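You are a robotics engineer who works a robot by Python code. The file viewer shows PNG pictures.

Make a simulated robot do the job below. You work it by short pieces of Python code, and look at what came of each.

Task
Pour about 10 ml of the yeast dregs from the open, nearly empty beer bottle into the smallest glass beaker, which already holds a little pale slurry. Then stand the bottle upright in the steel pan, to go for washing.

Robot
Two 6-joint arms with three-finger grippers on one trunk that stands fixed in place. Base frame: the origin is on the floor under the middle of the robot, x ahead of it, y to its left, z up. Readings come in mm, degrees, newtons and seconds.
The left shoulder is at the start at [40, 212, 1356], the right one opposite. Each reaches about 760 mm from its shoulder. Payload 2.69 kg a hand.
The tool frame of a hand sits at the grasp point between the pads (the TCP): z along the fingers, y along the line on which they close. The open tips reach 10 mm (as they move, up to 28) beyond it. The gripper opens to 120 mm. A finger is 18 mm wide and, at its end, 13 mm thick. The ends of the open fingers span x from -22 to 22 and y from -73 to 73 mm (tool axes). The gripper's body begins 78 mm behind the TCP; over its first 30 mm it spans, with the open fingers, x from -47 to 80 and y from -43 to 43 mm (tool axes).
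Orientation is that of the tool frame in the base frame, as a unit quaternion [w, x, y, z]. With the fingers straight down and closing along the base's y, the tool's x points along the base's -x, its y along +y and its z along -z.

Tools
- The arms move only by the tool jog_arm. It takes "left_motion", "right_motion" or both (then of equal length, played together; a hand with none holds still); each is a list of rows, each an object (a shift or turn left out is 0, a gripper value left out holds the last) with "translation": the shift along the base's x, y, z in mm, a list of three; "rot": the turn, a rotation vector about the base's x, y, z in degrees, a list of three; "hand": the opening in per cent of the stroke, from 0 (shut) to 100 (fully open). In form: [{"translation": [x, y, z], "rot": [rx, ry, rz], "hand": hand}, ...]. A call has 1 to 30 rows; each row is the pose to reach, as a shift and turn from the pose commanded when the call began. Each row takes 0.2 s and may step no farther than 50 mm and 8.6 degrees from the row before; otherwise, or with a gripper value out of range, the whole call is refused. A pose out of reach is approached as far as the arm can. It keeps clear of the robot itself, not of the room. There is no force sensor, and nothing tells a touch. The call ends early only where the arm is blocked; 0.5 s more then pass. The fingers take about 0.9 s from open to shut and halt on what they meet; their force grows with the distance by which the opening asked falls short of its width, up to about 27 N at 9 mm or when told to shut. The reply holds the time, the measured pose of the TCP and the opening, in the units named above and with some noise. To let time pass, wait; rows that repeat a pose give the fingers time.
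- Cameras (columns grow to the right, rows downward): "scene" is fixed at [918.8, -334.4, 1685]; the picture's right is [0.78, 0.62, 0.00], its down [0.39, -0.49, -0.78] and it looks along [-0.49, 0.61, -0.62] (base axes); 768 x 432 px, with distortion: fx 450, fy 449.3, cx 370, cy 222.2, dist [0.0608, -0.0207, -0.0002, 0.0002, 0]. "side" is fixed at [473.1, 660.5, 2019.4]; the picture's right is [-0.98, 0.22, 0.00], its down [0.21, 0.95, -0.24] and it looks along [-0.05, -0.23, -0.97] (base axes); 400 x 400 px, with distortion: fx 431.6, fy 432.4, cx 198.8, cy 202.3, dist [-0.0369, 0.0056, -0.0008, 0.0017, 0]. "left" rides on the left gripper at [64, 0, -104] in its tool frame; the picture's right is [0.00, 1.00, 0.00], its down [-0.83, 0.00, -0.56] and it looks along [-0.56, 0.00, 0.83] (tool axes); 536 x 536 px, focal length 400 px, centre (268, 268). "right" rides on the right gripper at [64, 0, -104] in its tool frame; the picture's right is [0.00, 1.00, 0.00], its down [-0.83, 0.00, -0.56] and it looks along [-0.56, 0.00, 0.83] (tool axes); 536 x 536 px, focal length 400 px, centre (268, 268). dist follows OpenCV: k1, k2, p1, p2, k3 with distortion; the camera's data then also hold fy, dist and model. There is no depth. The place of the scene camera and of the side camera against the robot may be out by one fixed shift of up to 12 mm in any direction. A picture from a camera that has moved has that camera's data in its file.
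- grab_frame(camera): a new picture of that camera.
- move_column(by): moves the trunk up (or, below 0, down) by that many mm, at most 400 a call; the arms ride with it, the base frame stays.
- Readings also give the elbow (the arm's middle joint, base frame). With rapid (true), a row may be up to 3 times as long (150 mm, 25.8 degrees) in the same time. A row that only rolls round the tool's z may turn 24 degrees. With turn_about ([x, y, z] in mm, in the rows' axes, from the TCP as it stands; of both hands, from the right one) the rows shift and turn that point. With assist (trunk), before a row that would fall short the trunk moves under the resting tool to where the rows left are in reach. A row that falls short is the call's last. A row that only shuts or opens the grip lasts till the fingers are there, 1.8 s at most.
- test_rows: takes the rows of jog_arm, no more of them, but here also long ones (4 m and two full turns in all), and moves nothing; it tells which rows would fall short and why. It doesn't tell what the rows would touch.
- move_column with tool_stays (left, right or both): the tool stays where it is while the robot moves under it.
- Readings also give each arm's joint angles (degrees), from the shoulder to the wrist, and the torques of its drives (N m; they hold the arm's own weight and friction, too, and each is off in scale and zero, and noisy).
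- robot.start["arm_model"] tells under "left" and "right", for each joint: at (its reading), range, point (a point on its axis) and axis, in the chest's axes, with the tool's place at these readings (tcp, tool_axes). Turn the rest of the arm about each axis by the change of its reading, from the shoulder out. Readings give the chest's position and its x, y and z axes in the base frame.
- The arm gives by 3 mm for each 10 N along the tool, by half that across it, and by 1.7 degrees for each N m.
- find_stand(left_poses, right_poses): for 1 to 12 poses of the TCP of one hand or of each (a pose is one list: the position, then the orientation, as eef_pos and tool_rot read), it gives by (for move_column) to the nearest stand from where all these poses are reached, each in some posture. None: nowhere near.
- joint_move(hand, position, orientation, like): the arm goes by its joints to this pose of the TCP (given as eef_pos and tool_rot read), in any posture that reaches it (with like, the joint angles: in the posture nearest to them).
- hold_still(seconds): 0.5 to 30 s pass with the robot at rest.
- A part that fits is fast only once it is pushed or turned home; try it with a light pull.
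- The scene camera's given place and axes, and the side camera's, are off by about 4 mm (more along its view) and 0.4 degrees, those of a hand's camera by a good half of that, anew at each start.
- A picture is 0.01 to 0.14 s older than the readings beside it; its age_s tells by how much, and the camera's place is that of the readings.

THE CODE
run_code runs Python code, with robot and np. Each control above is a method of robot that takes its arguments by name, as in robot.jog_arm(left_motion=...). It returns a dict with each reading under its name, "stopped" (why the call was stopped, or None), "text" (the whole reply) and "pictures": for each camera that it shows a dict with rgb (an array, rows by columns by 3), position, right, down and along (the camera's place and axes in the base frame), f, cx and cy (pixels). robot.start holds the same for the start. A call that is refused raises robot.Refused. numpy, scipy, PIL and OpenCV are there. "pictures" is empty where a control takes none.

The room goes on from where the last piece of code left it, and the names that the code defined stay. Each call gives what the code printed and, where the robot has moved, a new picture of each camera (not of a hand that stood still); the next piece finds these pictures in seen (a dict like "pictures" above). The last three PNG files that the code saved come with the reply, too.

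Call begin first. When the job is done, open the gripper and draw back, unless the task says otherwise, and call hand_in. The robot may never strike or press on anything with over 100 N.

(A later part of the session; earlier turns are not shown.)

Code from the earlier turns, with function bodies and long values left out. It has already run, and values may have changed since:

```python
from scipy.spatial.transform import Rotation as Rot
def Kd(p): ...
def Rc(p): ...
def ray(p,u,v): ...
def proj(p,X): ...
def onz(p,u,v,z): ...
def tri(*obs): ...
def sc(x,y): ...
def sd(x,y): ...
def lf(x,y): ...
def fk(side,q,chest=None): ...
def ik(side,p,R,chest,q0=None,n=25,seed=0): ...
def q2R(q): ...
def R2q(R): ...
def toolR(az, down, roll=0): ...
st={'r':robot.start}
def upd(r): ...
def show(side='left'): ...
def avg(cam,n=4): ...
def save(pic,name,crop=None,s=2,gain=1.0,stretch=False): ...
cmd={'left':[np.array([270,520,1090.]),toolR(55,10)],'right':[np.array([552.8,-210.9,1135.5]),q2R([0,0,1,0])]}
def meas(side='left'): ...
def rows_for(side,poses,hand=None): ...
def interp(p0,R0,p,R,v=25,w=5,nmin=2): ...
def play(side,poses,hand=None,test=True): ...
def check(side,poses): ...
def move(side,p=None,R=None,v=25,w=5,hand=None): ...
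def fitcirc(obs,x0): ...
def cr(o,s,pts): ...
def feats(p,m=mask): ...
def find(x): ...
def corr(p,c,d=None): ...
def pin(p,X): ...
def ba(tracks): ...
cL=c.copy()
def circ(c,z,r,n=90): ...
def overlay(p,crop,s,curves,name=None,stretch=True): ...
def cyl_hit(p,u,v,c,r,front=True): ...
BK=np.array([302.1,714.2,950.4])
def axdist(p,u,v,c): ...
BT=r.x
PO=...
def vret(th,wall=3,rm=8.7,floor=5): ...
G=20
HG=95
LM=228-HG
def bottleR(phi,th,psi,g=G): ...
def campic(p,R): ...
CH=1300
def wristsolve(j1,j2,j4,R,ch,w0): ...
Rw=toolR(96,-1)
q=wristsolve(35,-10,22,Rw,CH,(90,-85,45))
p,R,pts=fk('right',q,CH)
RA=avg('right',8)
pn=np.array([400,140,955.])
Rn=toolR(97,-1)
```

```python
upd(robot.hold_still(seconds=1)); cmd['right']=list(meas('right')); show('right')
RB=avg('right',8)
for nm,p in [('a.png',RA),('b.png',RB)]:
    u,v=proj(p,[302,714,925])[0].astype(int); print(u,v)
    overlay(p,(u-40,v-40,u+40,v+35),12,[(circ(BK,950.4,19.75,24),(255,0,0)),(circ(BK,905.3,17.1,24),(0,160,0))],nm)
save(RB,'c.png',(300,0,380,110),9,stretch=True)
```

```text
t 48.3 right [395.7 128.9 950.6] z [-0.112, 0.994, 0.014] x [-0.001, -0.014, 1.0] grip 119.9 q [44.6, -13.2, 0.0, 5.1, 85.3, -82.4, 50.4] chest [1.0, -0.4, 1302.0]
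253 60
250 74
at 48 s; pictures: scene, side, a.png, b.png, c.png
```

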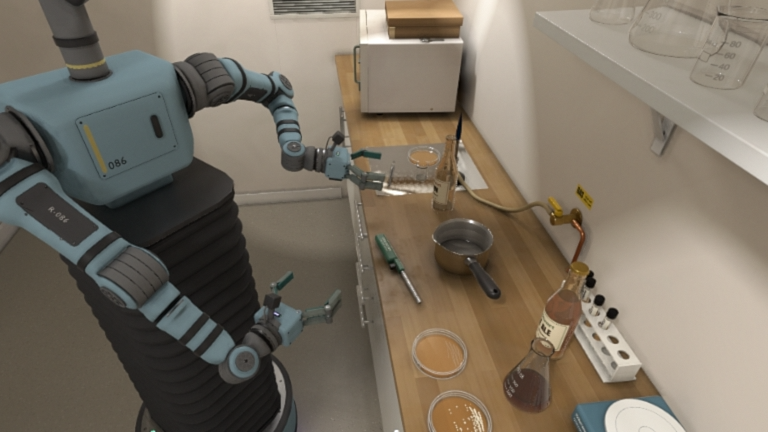

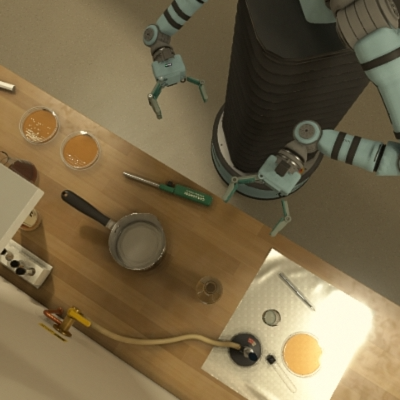

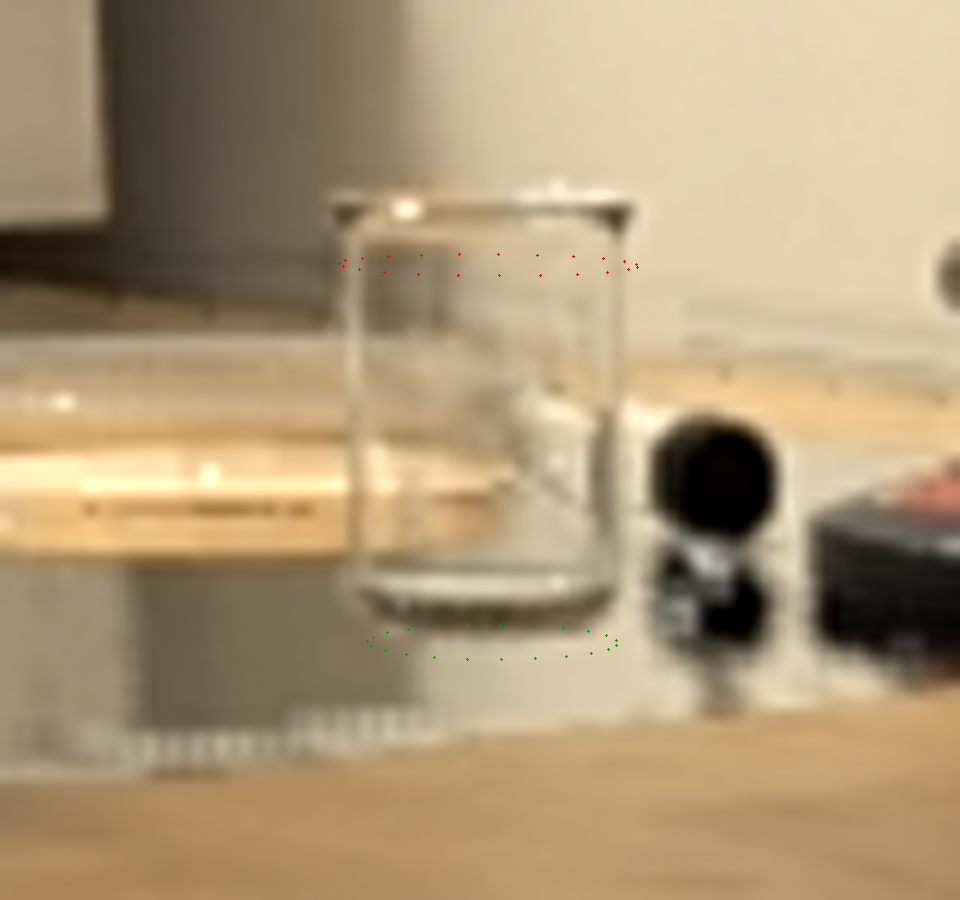

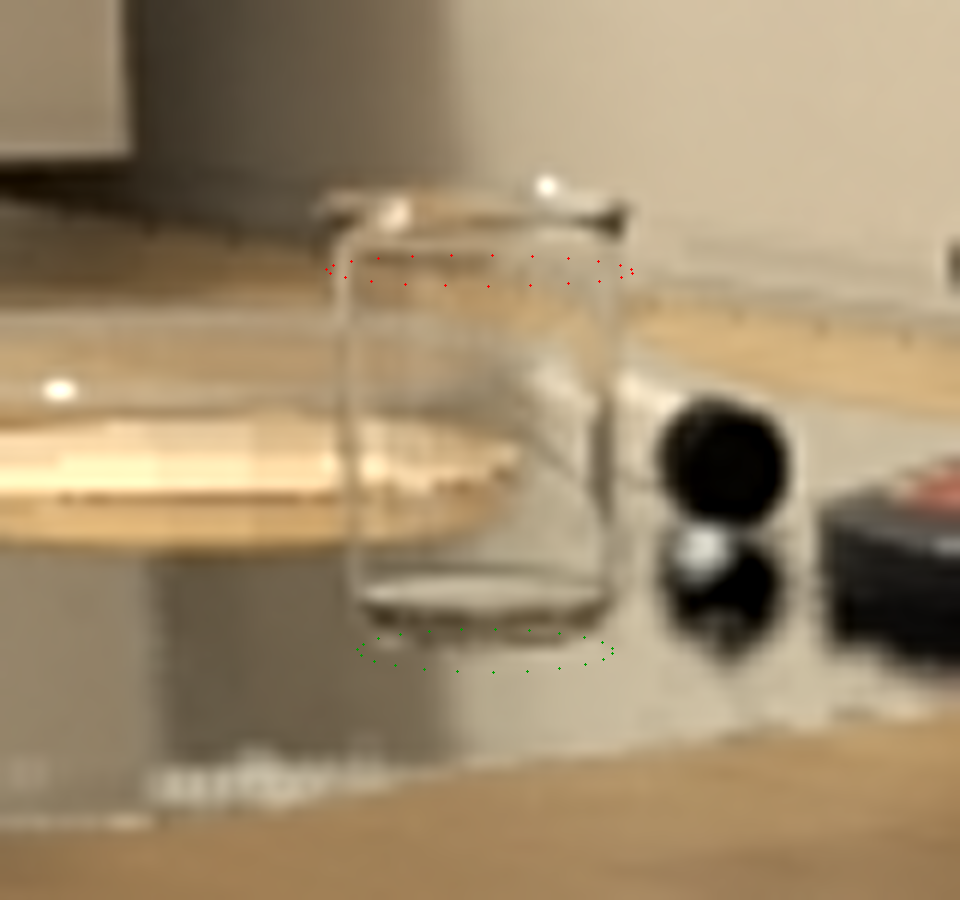

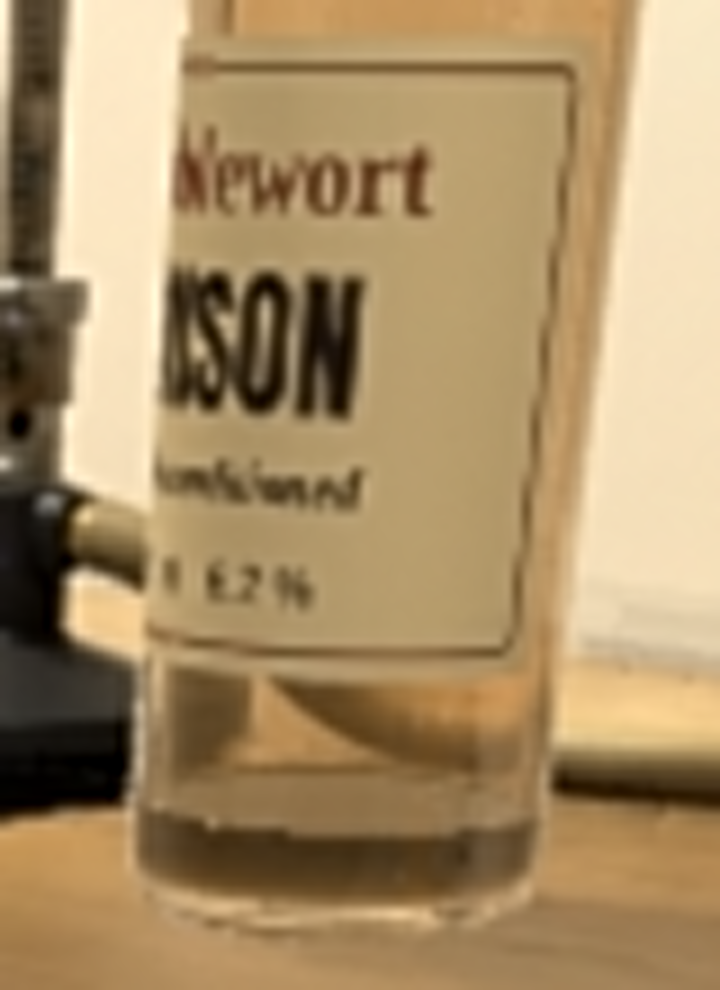

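```python
PHI,PSI=145,15
pg=np.array([BT[0],BT[1],900+HG]); Rg=toolR(45,G)
def pour_pose(mouth,th):
    R,a,dn=bottleR(PHI,th,PSI); return np.array(mouth,float)-LM*a,R
e1=np.array([np.cos(np.radians(PHI)),np.sin(np.radians(PHI)),0])
MO=np.r_[BK[:2],0]-7*e1
way=[(pg-90*np.array([.707,.707,0])+[0,0,10],Rg),(pg,Rg),(pg+[0,0,50],Rg),(np.array([400,580,1050.]),bottleR(PHI,0,PSI)[0]),
     (np.array([400,590,1040.]),bottleR(PHI,40,PSI)[0]),(np.array([400,600,1025.]),bottleR(PHI,80,PSI)[0]),pour_pose(MO+[0,0,1000],87),pour_pose(MO+[0,0,973],92),pour_pose(MO+[0,0,971],104),
     pour_pose(MO+[0,0,1000],87),(np.array([400,600,1025.]),bottleR(PHI,80,PSI)[0]),(np.array([400,580,1050.]),bottleR(PHI,0,PSI)[0]),
     (np.array([450,520,1095.]),toolR(45,G)),(np.array([581,467,1095.]),toolR(40,G)),(np.array([581,467,997.]),toolR(40,G))]
q=np.array(st['r']['left_joint angles']); pc,Rcur=cmd['left']
for p,R in way:
    es=[];qs=[]
    for pp,RR in interp(pc,Rcur,p,R,v=40,w=10):
        q,e=ik('left',pp,RR,1302,q); es.append(e);qs.append(q)
    pts=fk('left',q,1302)[2]
    print(p.round(0),q.round(0),max(es).round(1),'min|j6|',np.abs(np.array(qs)[:,5]).min().round(0),'wrist',pts[5].round(0),'cam',campic(p,R)['position'].round(0))
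    pc,Rcur=p,R
move('left',*way[0]); upd(robot.hold_still(seconds=0.6)); show()
pp=corr(avg('left'),cL)
def sil(base,a,p):
    # silhouette points of the bottle as seen from picture p
    out=[]
    for h in np.arange(0,229,3.):
        C=base+a*h; n=np.cross(a,C-p['position']); n/=np.linalg.norm(n); r=np.interp(h,PO[:,0],PO[:,1]); out+=[C+n*r,C-n*r]
    return np.array(out)
overlay(pp,(0,0,536,536),2,[(sil(np.r_[BT,900],np.array([0,0,1.]),pp),(255,0,0))],'a.png')
```

```text
[ 372.  557. 1005.] [-25.  58.   0. 111. -22. -61. -86.] 0.0 min|j6| 61.0 wrist [ 225.  410. 1080.] cam [ 318.  503. 1101.]
[435. 620. 995.] [  -4.   51.    0.   86.  -16.  -43. -102.] 0.0 min|j6| 43.0 wrist [ 289.  474. 1070.] cam [ 382.  567. 1091.]
[ 435.  620. 1045.] [  -7.   60.    0.   94.   -8.  -50. -101.] 0.0 min|j6| 47.0 wrist [ 289.  474. 1120.] cam [ 382.  567. 1141.]
[ 400.  580. 1050.] [   6.   40.    0.  102.  -26.  -84. -109.] 0.0 min|j6| 57.0 wrist [ 329.  385. 1125.] cam [ 374.  509. 1146.]
[ 400.  590. 1040.] [-10.  60.   0. 107.  -5. -69. -55.] 0.0 min|j6| 69.0 wrist [ 279.  430. 1132.] cam [ 320.  557. 1126.]
[ 400.  600. 1025.] [-28.  69.   0. 100. -24. -45.  12.] 0.0 min|j6| 45.0 wrist [ 232.  473. 1091.] cam [ 284.  592. 1061.]
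[417. 634. 993.] [-15.  57.   0.  82. -35. -27.  15.] 0.0 min|j6| 27.0 wrist [ 242.  512. 1051.] cam [ 297.  628. 1018.]
[417. 634. 978.] [-13.  54.   0.  77. -48. -23.  28.] 0.0 min|j6| 23.0 wrist [ 239.  514. 1029.] cam [296. 629. 994.]
[ 414.  636. 1003.] [-17.  57.   0.  78. -60. -25.  55.] 0.0 min|j6| 23.0 wrist [ 228.  522. 1037.] cam [292. 632. 999.]
[417. 634. 993.] [-15.  57.   0.  82. -35. -27.  15.] 0.0 min|j6| 25.0 wrist [ 242.  512. 1051.] cam [ 297.  628. 1018.]
[ 400.  600. 1025.] [-28.  69.   0. 100. -24. -45.  12.] 0.0 min|j6| 36.0 wrist [ 232.  473. 1091.] cam [ 284.  592. 1061.]
[ 400.  580. 1050.] [   6.   40.    0.  102.  -26.  -84. -109.] 0.0 min|j6| 45.0 wrist [ 329.  385. 1125.] cam [ 374.  509. 1146.]
[ 450.  520. 1095.] [   3.   48.    0.  115.  -10.  -74. -118.] 0.0 min|j6| 74.0 wrist [ 303.  374. 1170.] cam [ 396.  466. 1191.]
[ 581.  467. 1095.] [  30.   22.    0.   88.  -21.  -61. -141.] 0.0 min|j6| 61.0 wrist [ 422.  334. 1170.] cam [ 523.  418. 1191.]
[581. 467. 997.] [  25.   18.    0.   73.  -33.  -45. -127.] 0.0 min|j6| 45.0 wrist [ 422.  334. 1072.] cam [ 523.  418. 1093.]
t 50.7 left [ 371.7  556.  1003.9] z [0.668, 0.663, -0.338] x [0.239, 0.239, 0.941] grip 120.2 q [-24.8, 57.8, 0.0, 110.9, -22.3, -60.4, -86.4] chest [1.0, -0.4, 1302.0]
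at 51 s; pictures: scene, left, side, a.png
```

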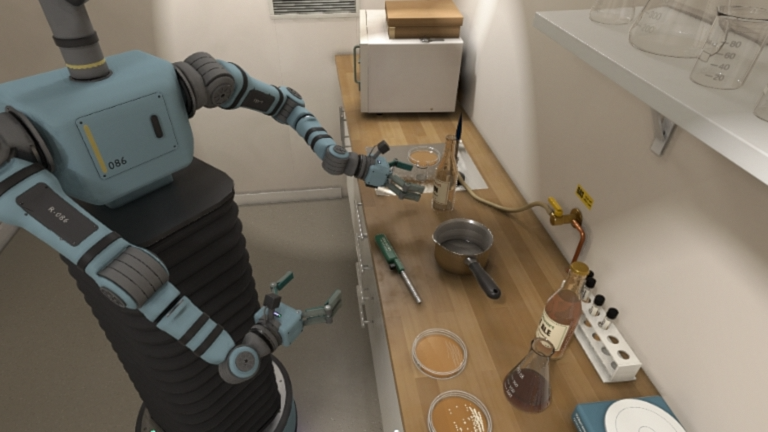

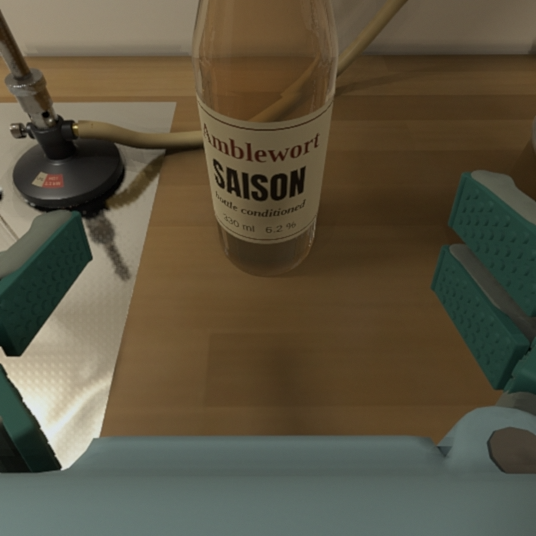

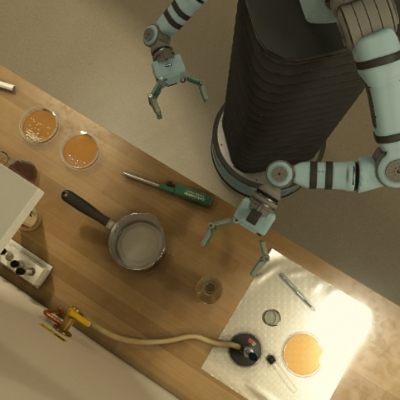

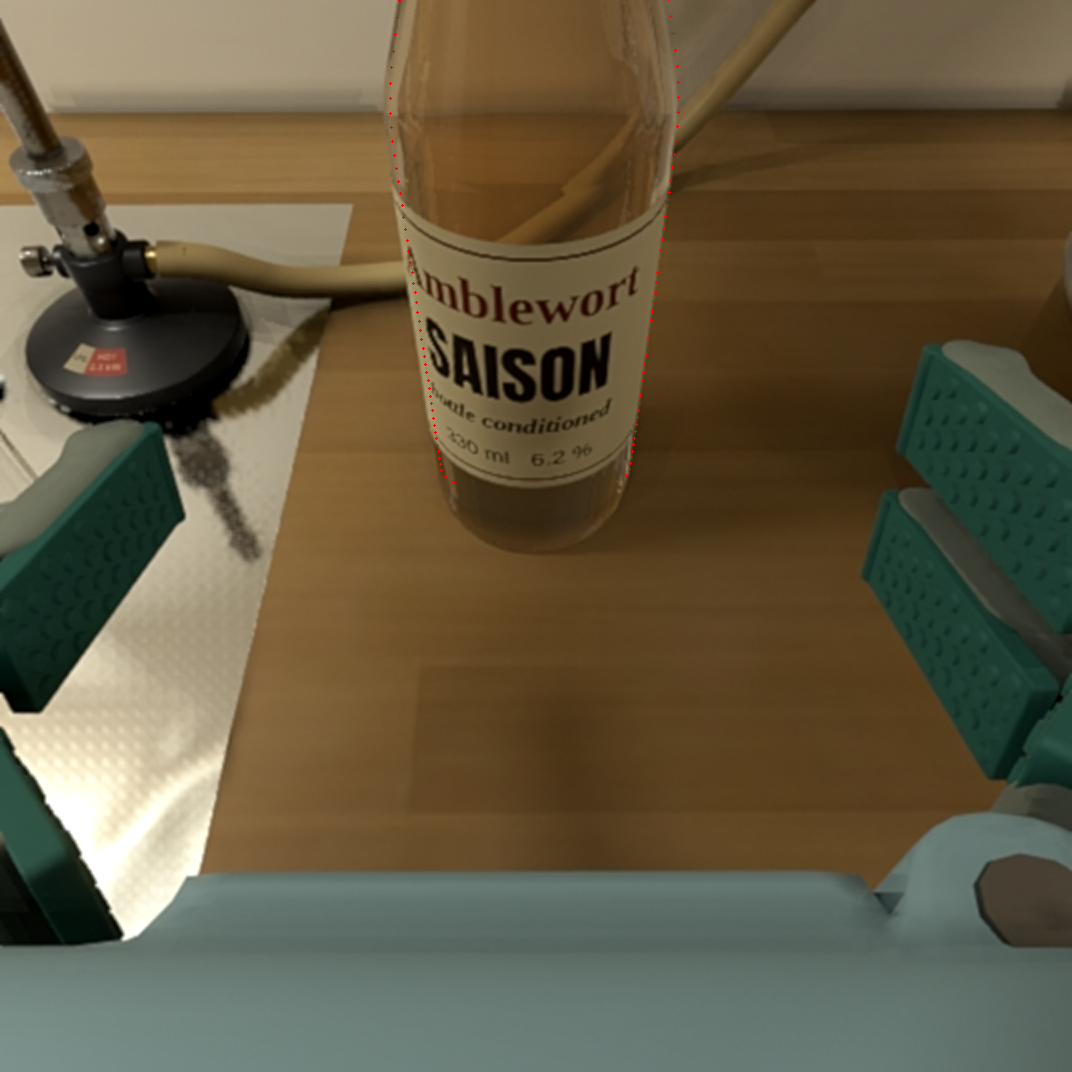

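```python
pg=np.array([BT[0]-0.3,BT[1]+0.3,900+HG+0.5])
move('left',pg,Rg,v=12); upd(robot.hold_still(seconds=0.6)); show()
PRE=corr(avg('left'),cL)
overlay(PRE,(0,0,536,536),2,[(sil(np.r_[BT,900],np.array([0,0,1.]),PRE),(255,0,0))],'a.png')
save(avg('scene'),'b.png',(340,100,500,230),7)
```

```text
t 54.1 left [434.5 620.9 995.8] z [0.668, 0.663, -0.338] x [0.239, 0.239, 0.941] grip 120.2 q [-4.2, 50.9, 0.0, 85.8, -16.8, -42.3, -102.0] chest [1.0, -0.4, 1302.0]
at 54 s; pictures: scene, left, side, a.png, b.png
```

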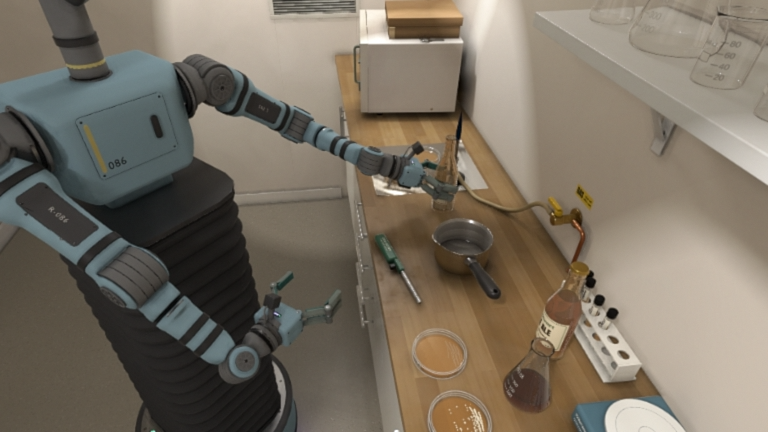

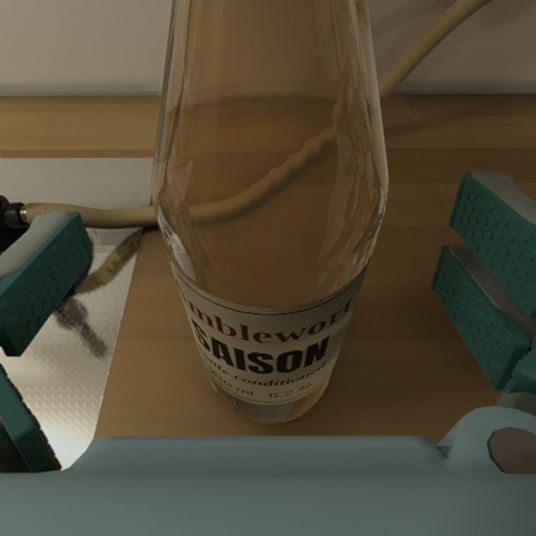

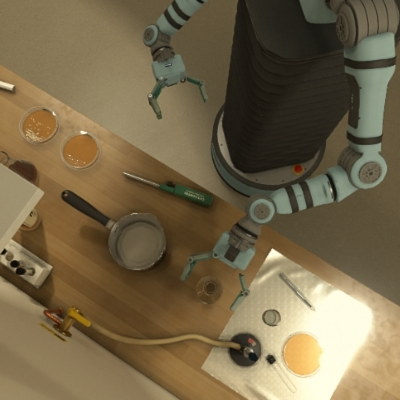

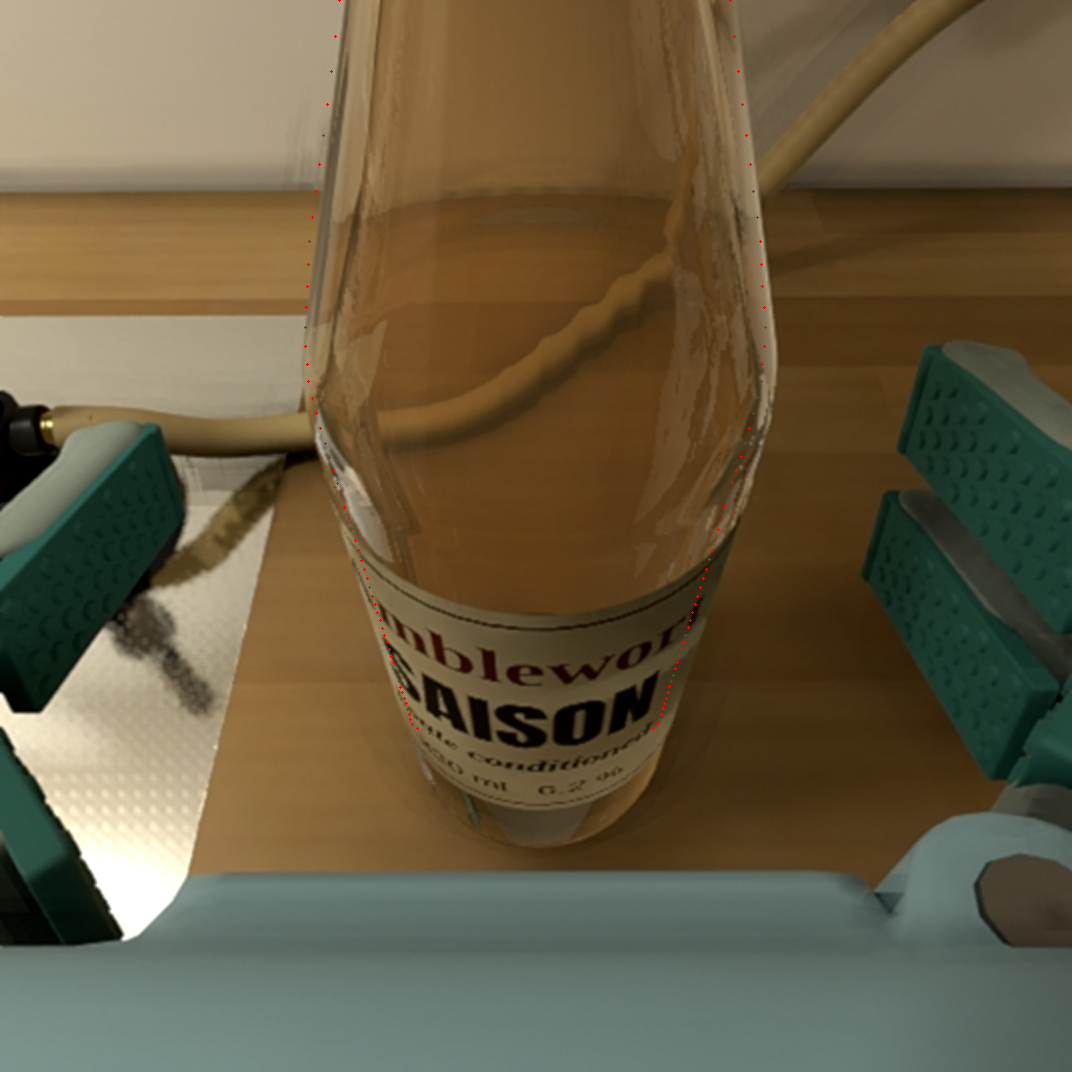

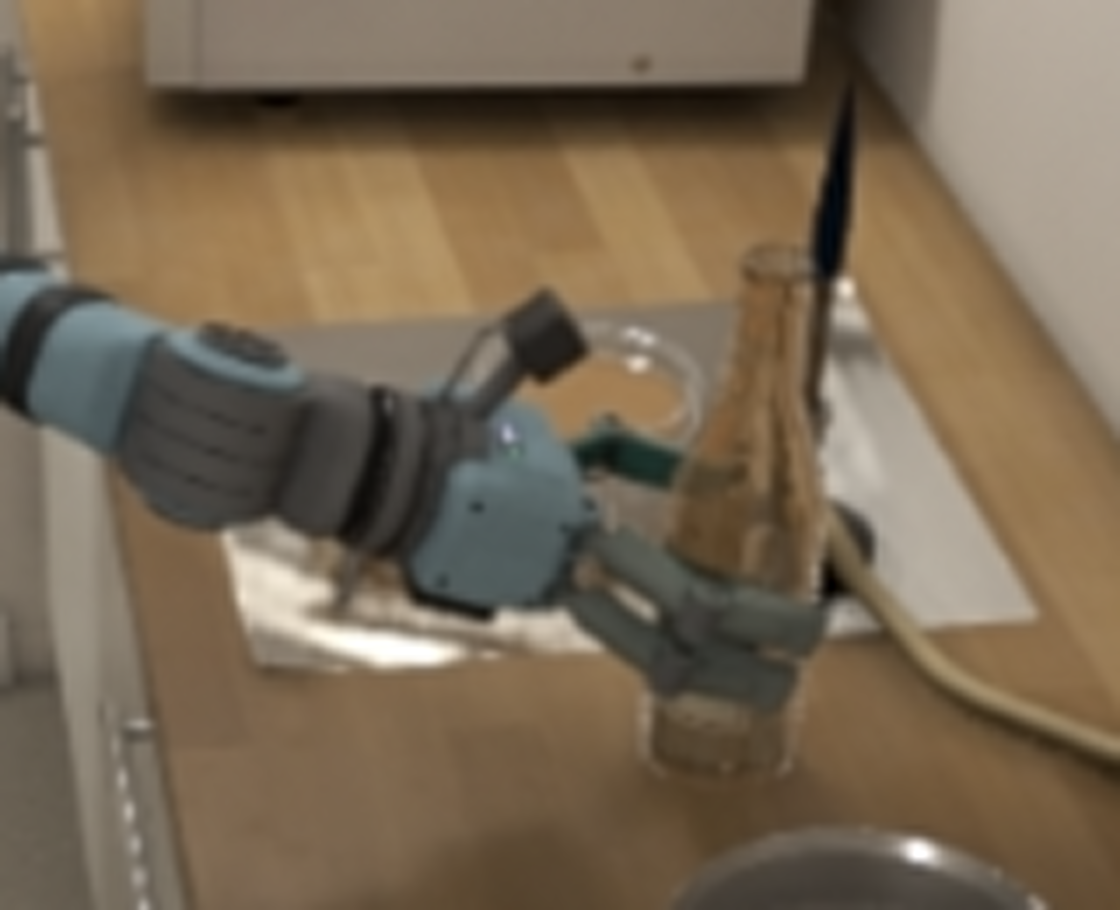

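```python
move('left',pg+[0.7,-0.6,0],Rg)
rows=[{'hand':h} for h in [85,70,62,57,53,50,46,40,30,0,0]]
r=upd(robot.jog_arm(left_motion=rows)); upd(robot.hold_still(seconds=0.6)); show()
def mpose(side='left',n=8):
    ps=[];Rs=[]
    for i in range(n):
        r=robot.grab_frame(camera='side')
        if side+'_eef_pos' not in r: r=robot.hold_still(seconds=0.5)
        ps.append(r[side+'_eef_pos']);Rs.append(q2R(r[side+'_tool_rot']))
    return np.mean(ps,0),Rot.from_matrix(Rs).mean().as_matrix()
pG,RG=mpose(); print(pG,RG)
GR=corr(avg('left'),cL)
overlay(GR,(0,0,536,536),2,[(sil(np.r_[BT,900],np.array([0,0,1.]),GR),(255,0,0))],'a.png')
print(st['r']['left_joint torques'])
```

```text
t 59.6 left [435.2 619.1 993.7] z [0.667, 0.663, -0.34] x [0.242, 0.24, 0.94] grip 58.9 q [-4.1, 50.8, 0.0, 86.0, -16.5, -42.5, -102.4] chest [0.9, -0.6, 1302.0]
[435.2 619.1 993.7] [[ 0.24  0.7   0.67]
 [ 0.24 -0.71  0.66]
 [ 0.94 -0.   -0.34]]
[5.83, 13.11, 0.11, 4.01, -1.03, 0.32, -0.02]
at 64 s; pictures: scene, left, side, a.png
```

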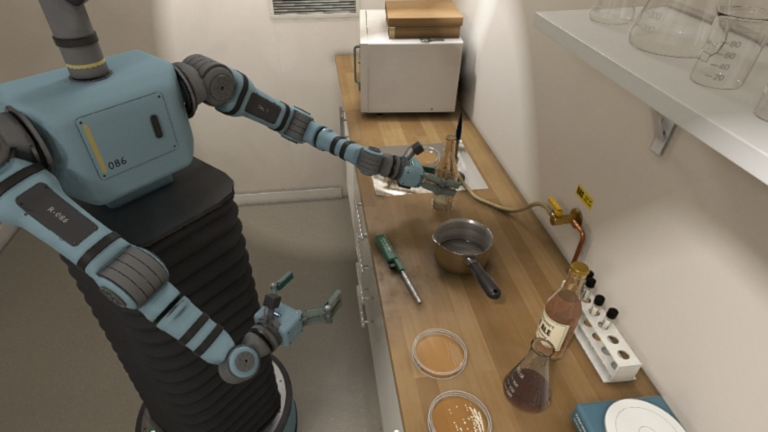

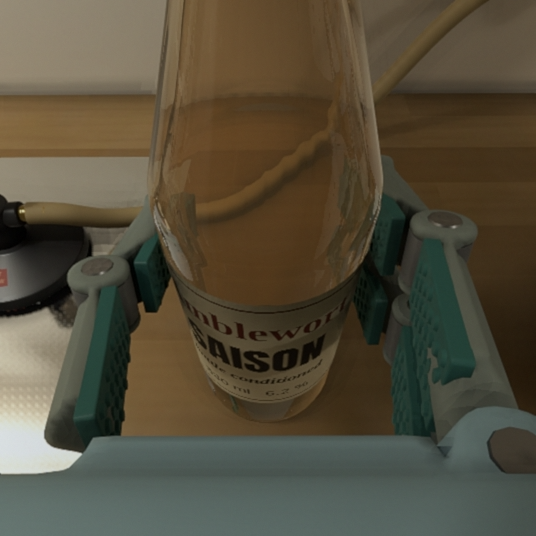

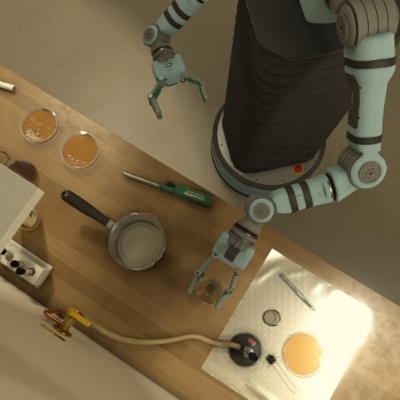

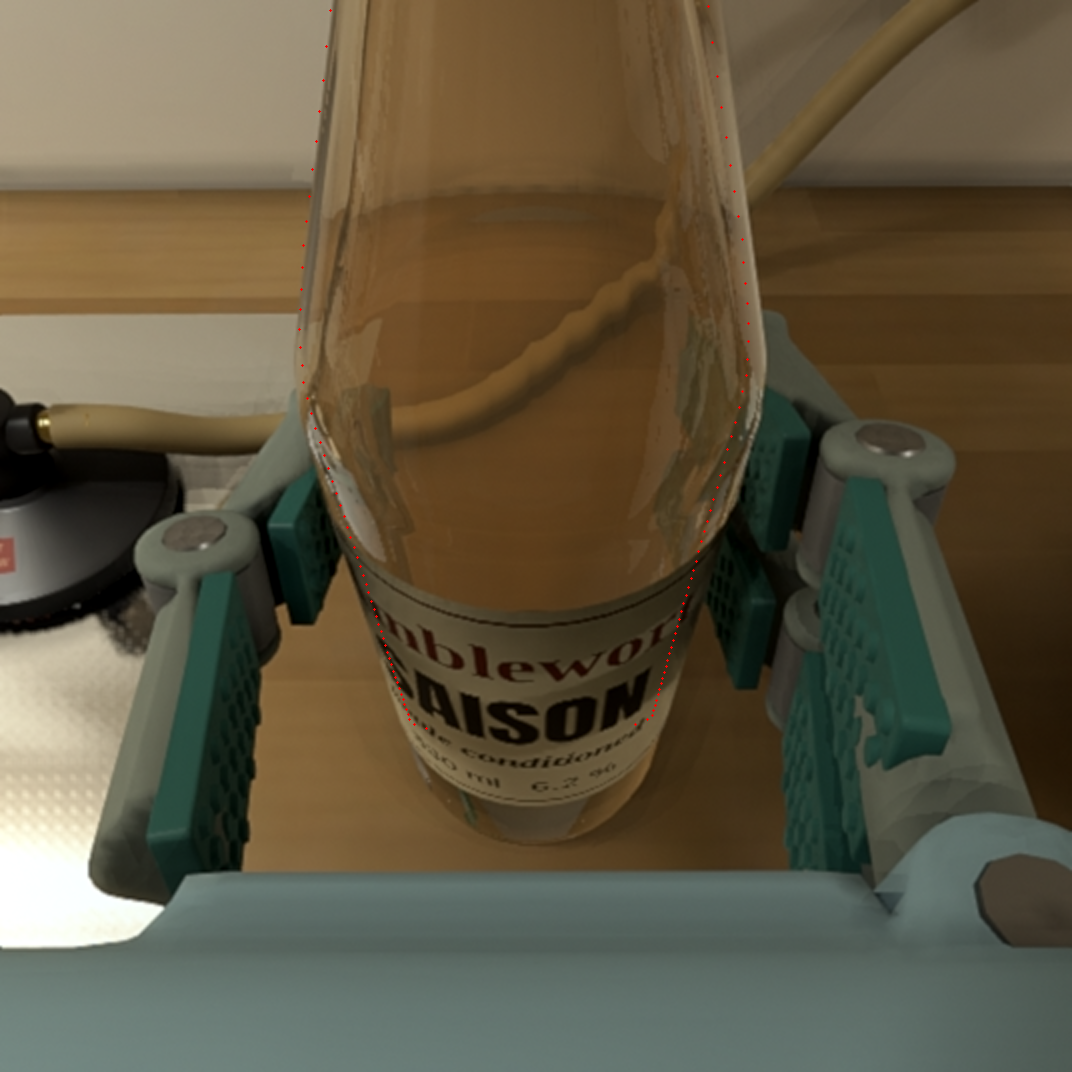

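```python
base_t=RG.T@(np.r_[BT,900]-pG); ax_t=RG.T@np.array([0,0,1.]); mouth_t=base_t+228*ax_t
print(base_t,ax_t,mouth_t)
move('left',pg+[0,0,50],Rg,v=10)
move('left',*way[3],v=15,w=4); upd(robot.hold_still(seconds=0.6)); show()
UP=corr(avg('left',8),cL)
def inhand(p,name):
    pm,Rm=meas(); overlay(p,(0,0,536,536),2,[(sil(pm+Rm@base_t,Rm@ax_t,p),(255,0,0)),(circ(BK,950.4,19.75,24),(255,0,0))],name)
inhand(UP,'a.png')
```

```text
[-87.77  -0.83  32.82] [ 0.94 -0.   -0.34] [126.62  -0.88 -44.79]
t 69.2 left [ 399.6  578.6 1049.7] z [0.322, 0.884, -0.338] x [0.116, 0.318, 0.941] grip 58.9 q [6.4, 39.5, 0.0, 102.3, -26.6, -84.5, -108.9] chest [0.2, 0.2, 1302.1]
at 69 s; pictures: scene, left, side, a.png
```

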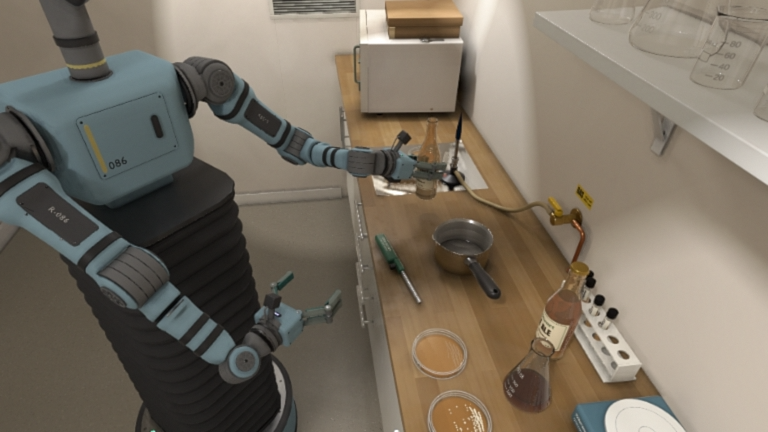

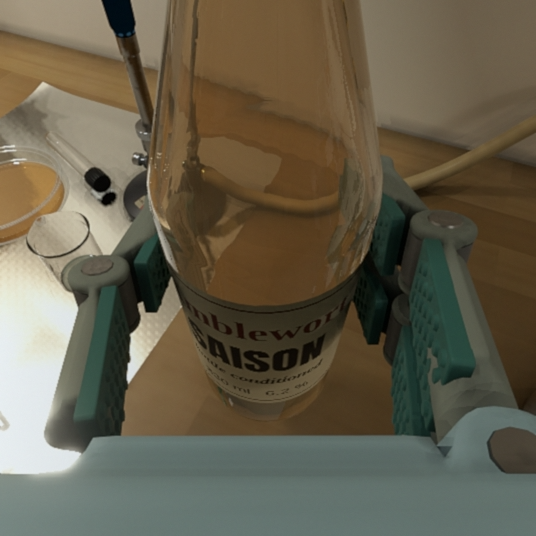

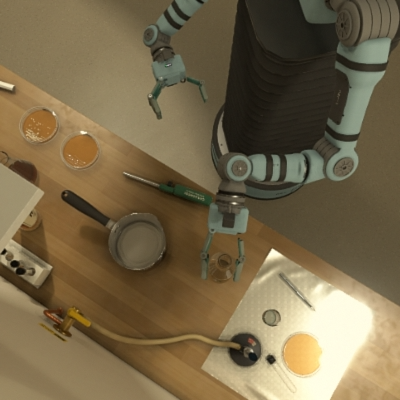

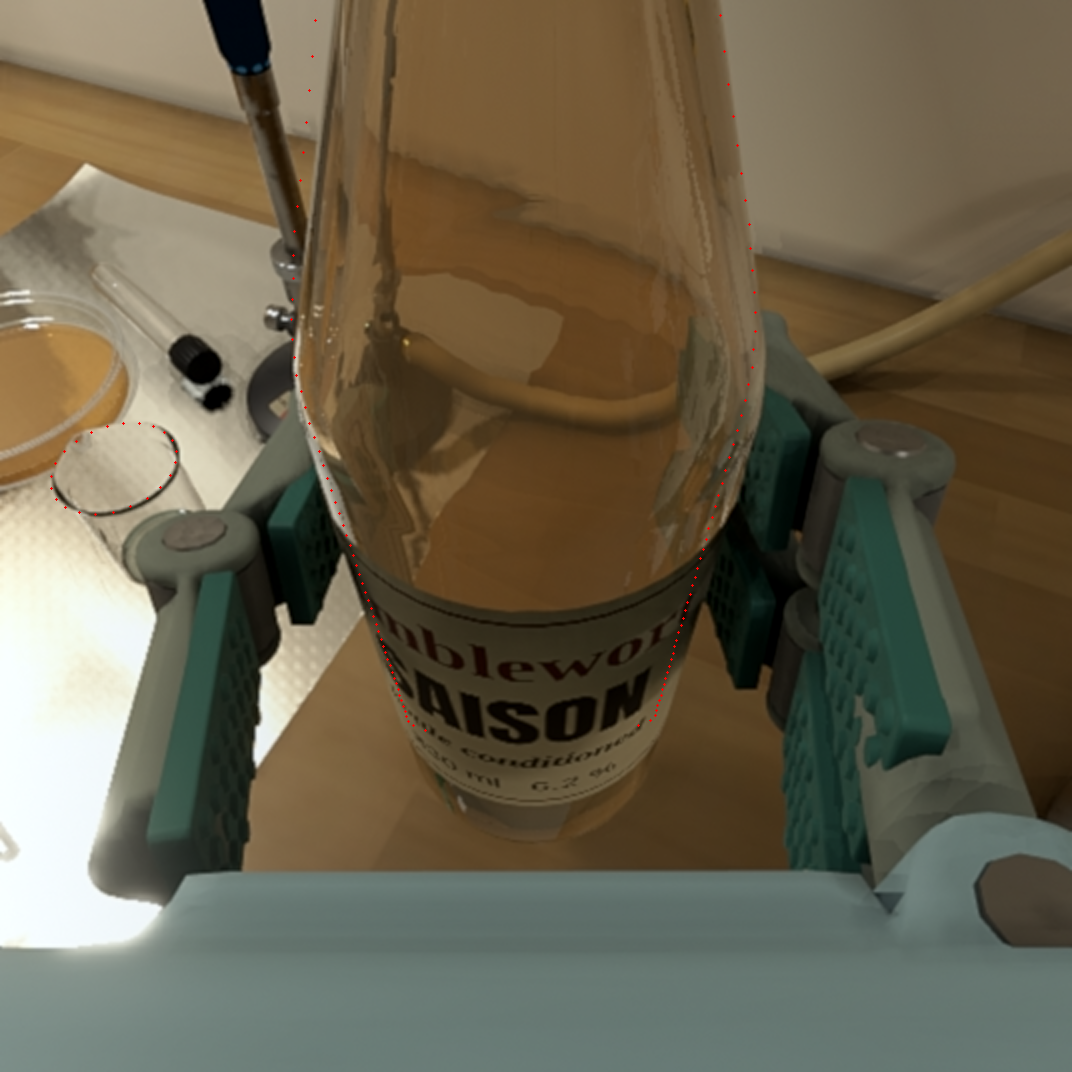

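```python
base_t[1]=-0.3; mouth_t[1]=-0.3
def pour_pose(mouth,th):
    R,a,dn=bottleR(PHI,th,PSI); return np.array(mouth,float)-R@mouth_t,R
def state():
    pm,Rm=meas(); a=Rm@ax_t; return pm+Rm@mouth_t,np.degrees(np.arccos(a[2]))
ts=np.linspace(0,1,46)[1:]; ts=ts*ts*(3-2*ts)
p0=cmd['left'][0].copy(); p1=np.array([402,605,1028.])
poses=[(p0+(p1-p0)*t,bottleR(PHI,78*t,PSI)[0]) for t in ts]
print(check('left',poses))
play('left',poses); upd(robot.hold_still(seconds=1)); show(); print(state())
T1=corr(avg('left',4),cL); inhand(T1,'a.png')
RC=avg('right',6); save(RC,'b.png',(170,0,430,120),5,stretch=True)
```

```text
every row is in reach
t 79.9 left [ 401.   604.7 1028.1] z [0.754, 0.58, -0.307] x [-0.578, 0.809, 0.11] grip 58.9 q [-27.5, 70.6, 0.0, 99.7, -22.2, -44.6, 9.6] chest [0.1, 0.3, 1302.1]
(array([ 293.96,  681.08, 1055.43]), np.float64(78.0388583579152))
at 80 s; pictures: scene, left, side, a.png, b.png
```

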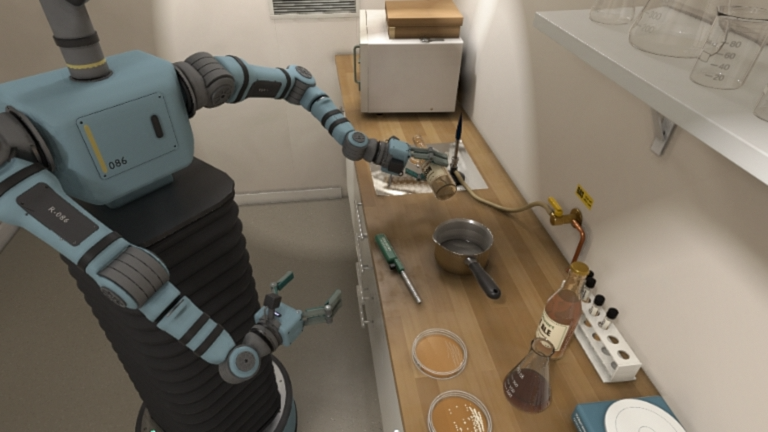

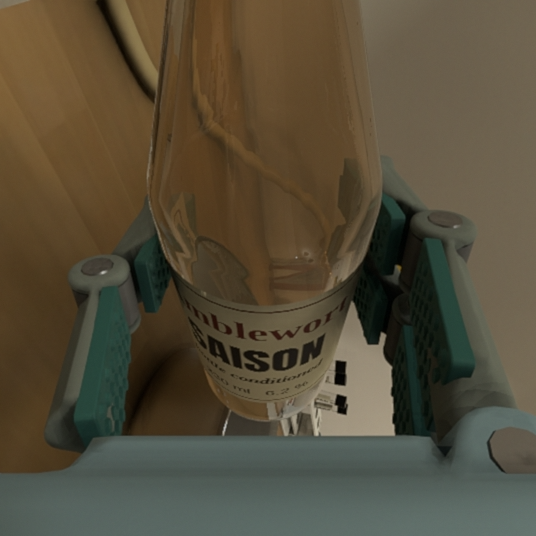

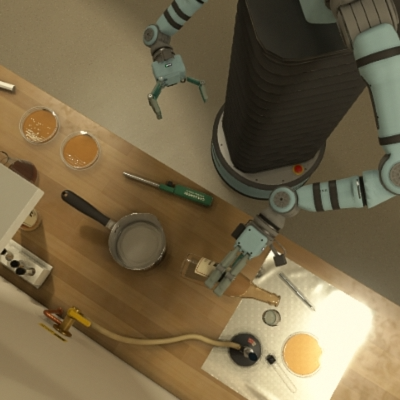

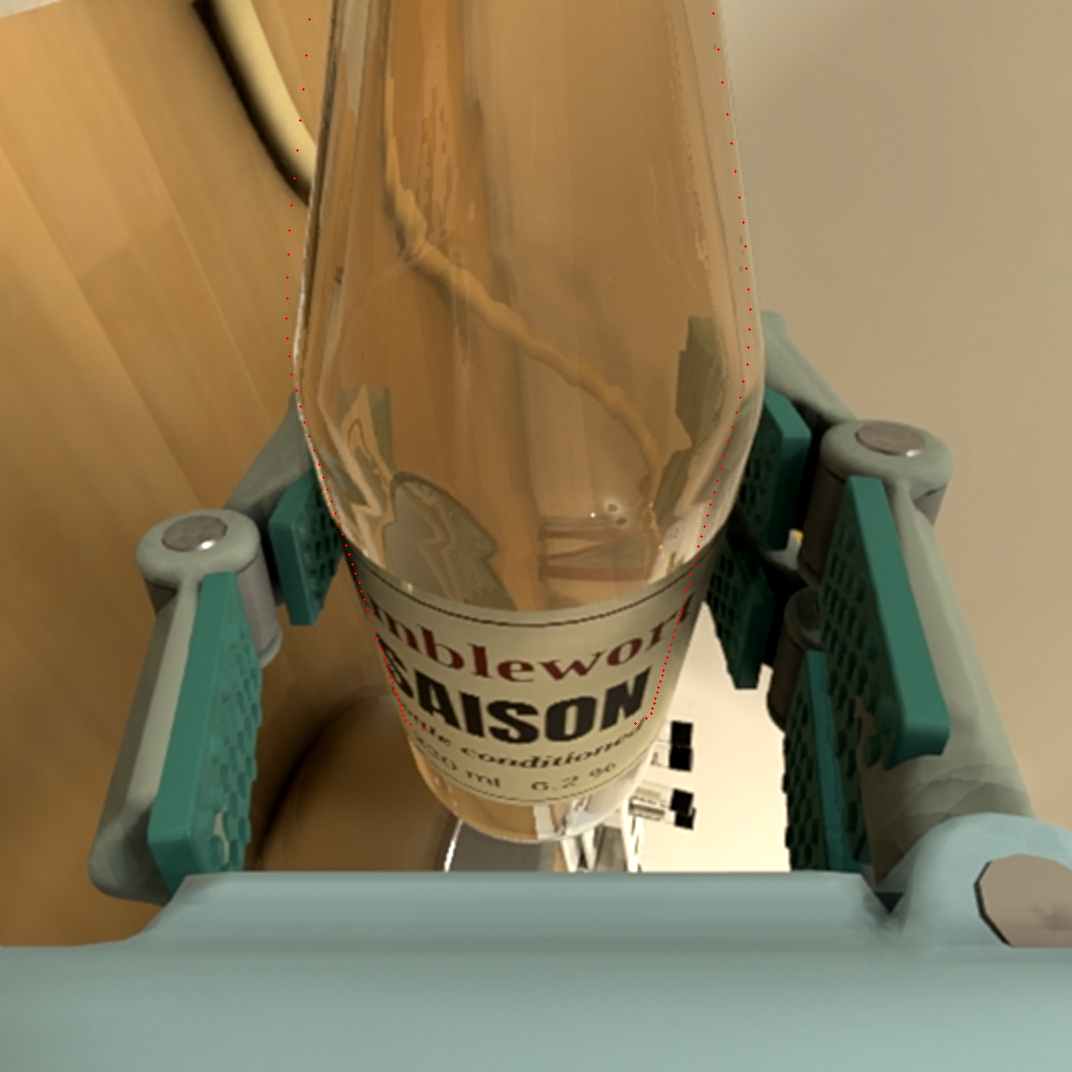

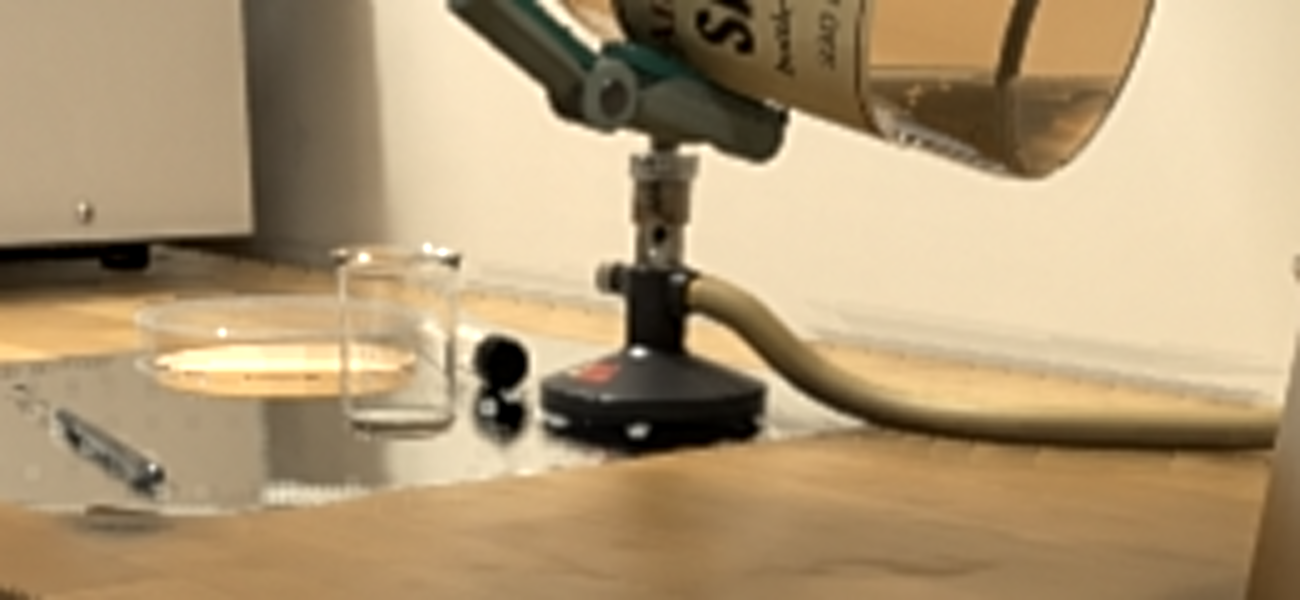

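```python
def goto_pour(m1,th1,n):
    m0,th0=PC
    ts=np.arange(1,n+1)/n; ts=ts*ts*(3-2*ts)
    play('left',[pour_pose(m0+(m1-m0)*t,th0+(th1-th0)*t) for t in ts]); PC[:]=[np.array(m1,float),th1]
PC=[cmd['left'][0]+cmd['left'][1]@mouth_t,78.]
goto_pour(MO+[0,0,995],85,20); upd(robot.hold_still(seconds=1)); show(); print(state())
def mouthcirc(r=13.2,h=224):
    pm,Rm=meas(); a=Rm@ax_t; C=pm+Rm@base_t+a*h; n=np.cross(a,[0,0,1]);n/=np.linalg.norm(n); m=np.cross(a,n)
    t=np.linspace(0,2*np.pi,20)[:,None]; return C+r*(np.cos(t)*n+np.sin(t)*m)
RC=avg('right',6); SD=avg('side',8); SC=avg('scene',8)
RCc=dict(RC); RCc['cx']-=0.5; RCc['cy']-=5
overlay(RCc,(200,0,330,110),9,[(circ(BK,950.4,19.75,24),(255,0,0)),(mouthcirc(),(0,0,255))],'a.png')
overlay(SD,(235,280,305,350),14,[(circ(BK,950.4,19.75,24),(255,0,0)),(mouthcirc(),(0,0,255))],'b.png')
overlay(SC,(380,130,480,220),10,[(circ(BK,950.4,19.75,24),(255,0,0)),(mouthcirc(),(0,0,255))],'c.png')
```

```text
t 85.2 left [416.7 632.8 983.8] z [0.783, 0.558, -0.275] x [-0.581, 0.814, -0.001] grip 58.9 q [-13.9, 55.7, 0.0, 81.0, -34.4, -26.7, 10.9] chest [0.1, 0.3, 1302.1]
(array([308.01, 710.79, 995.65]), np.float64(84.71569124893341))
at 85 s; pictures: scene, left, side, a.png, b.png, c.png
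```

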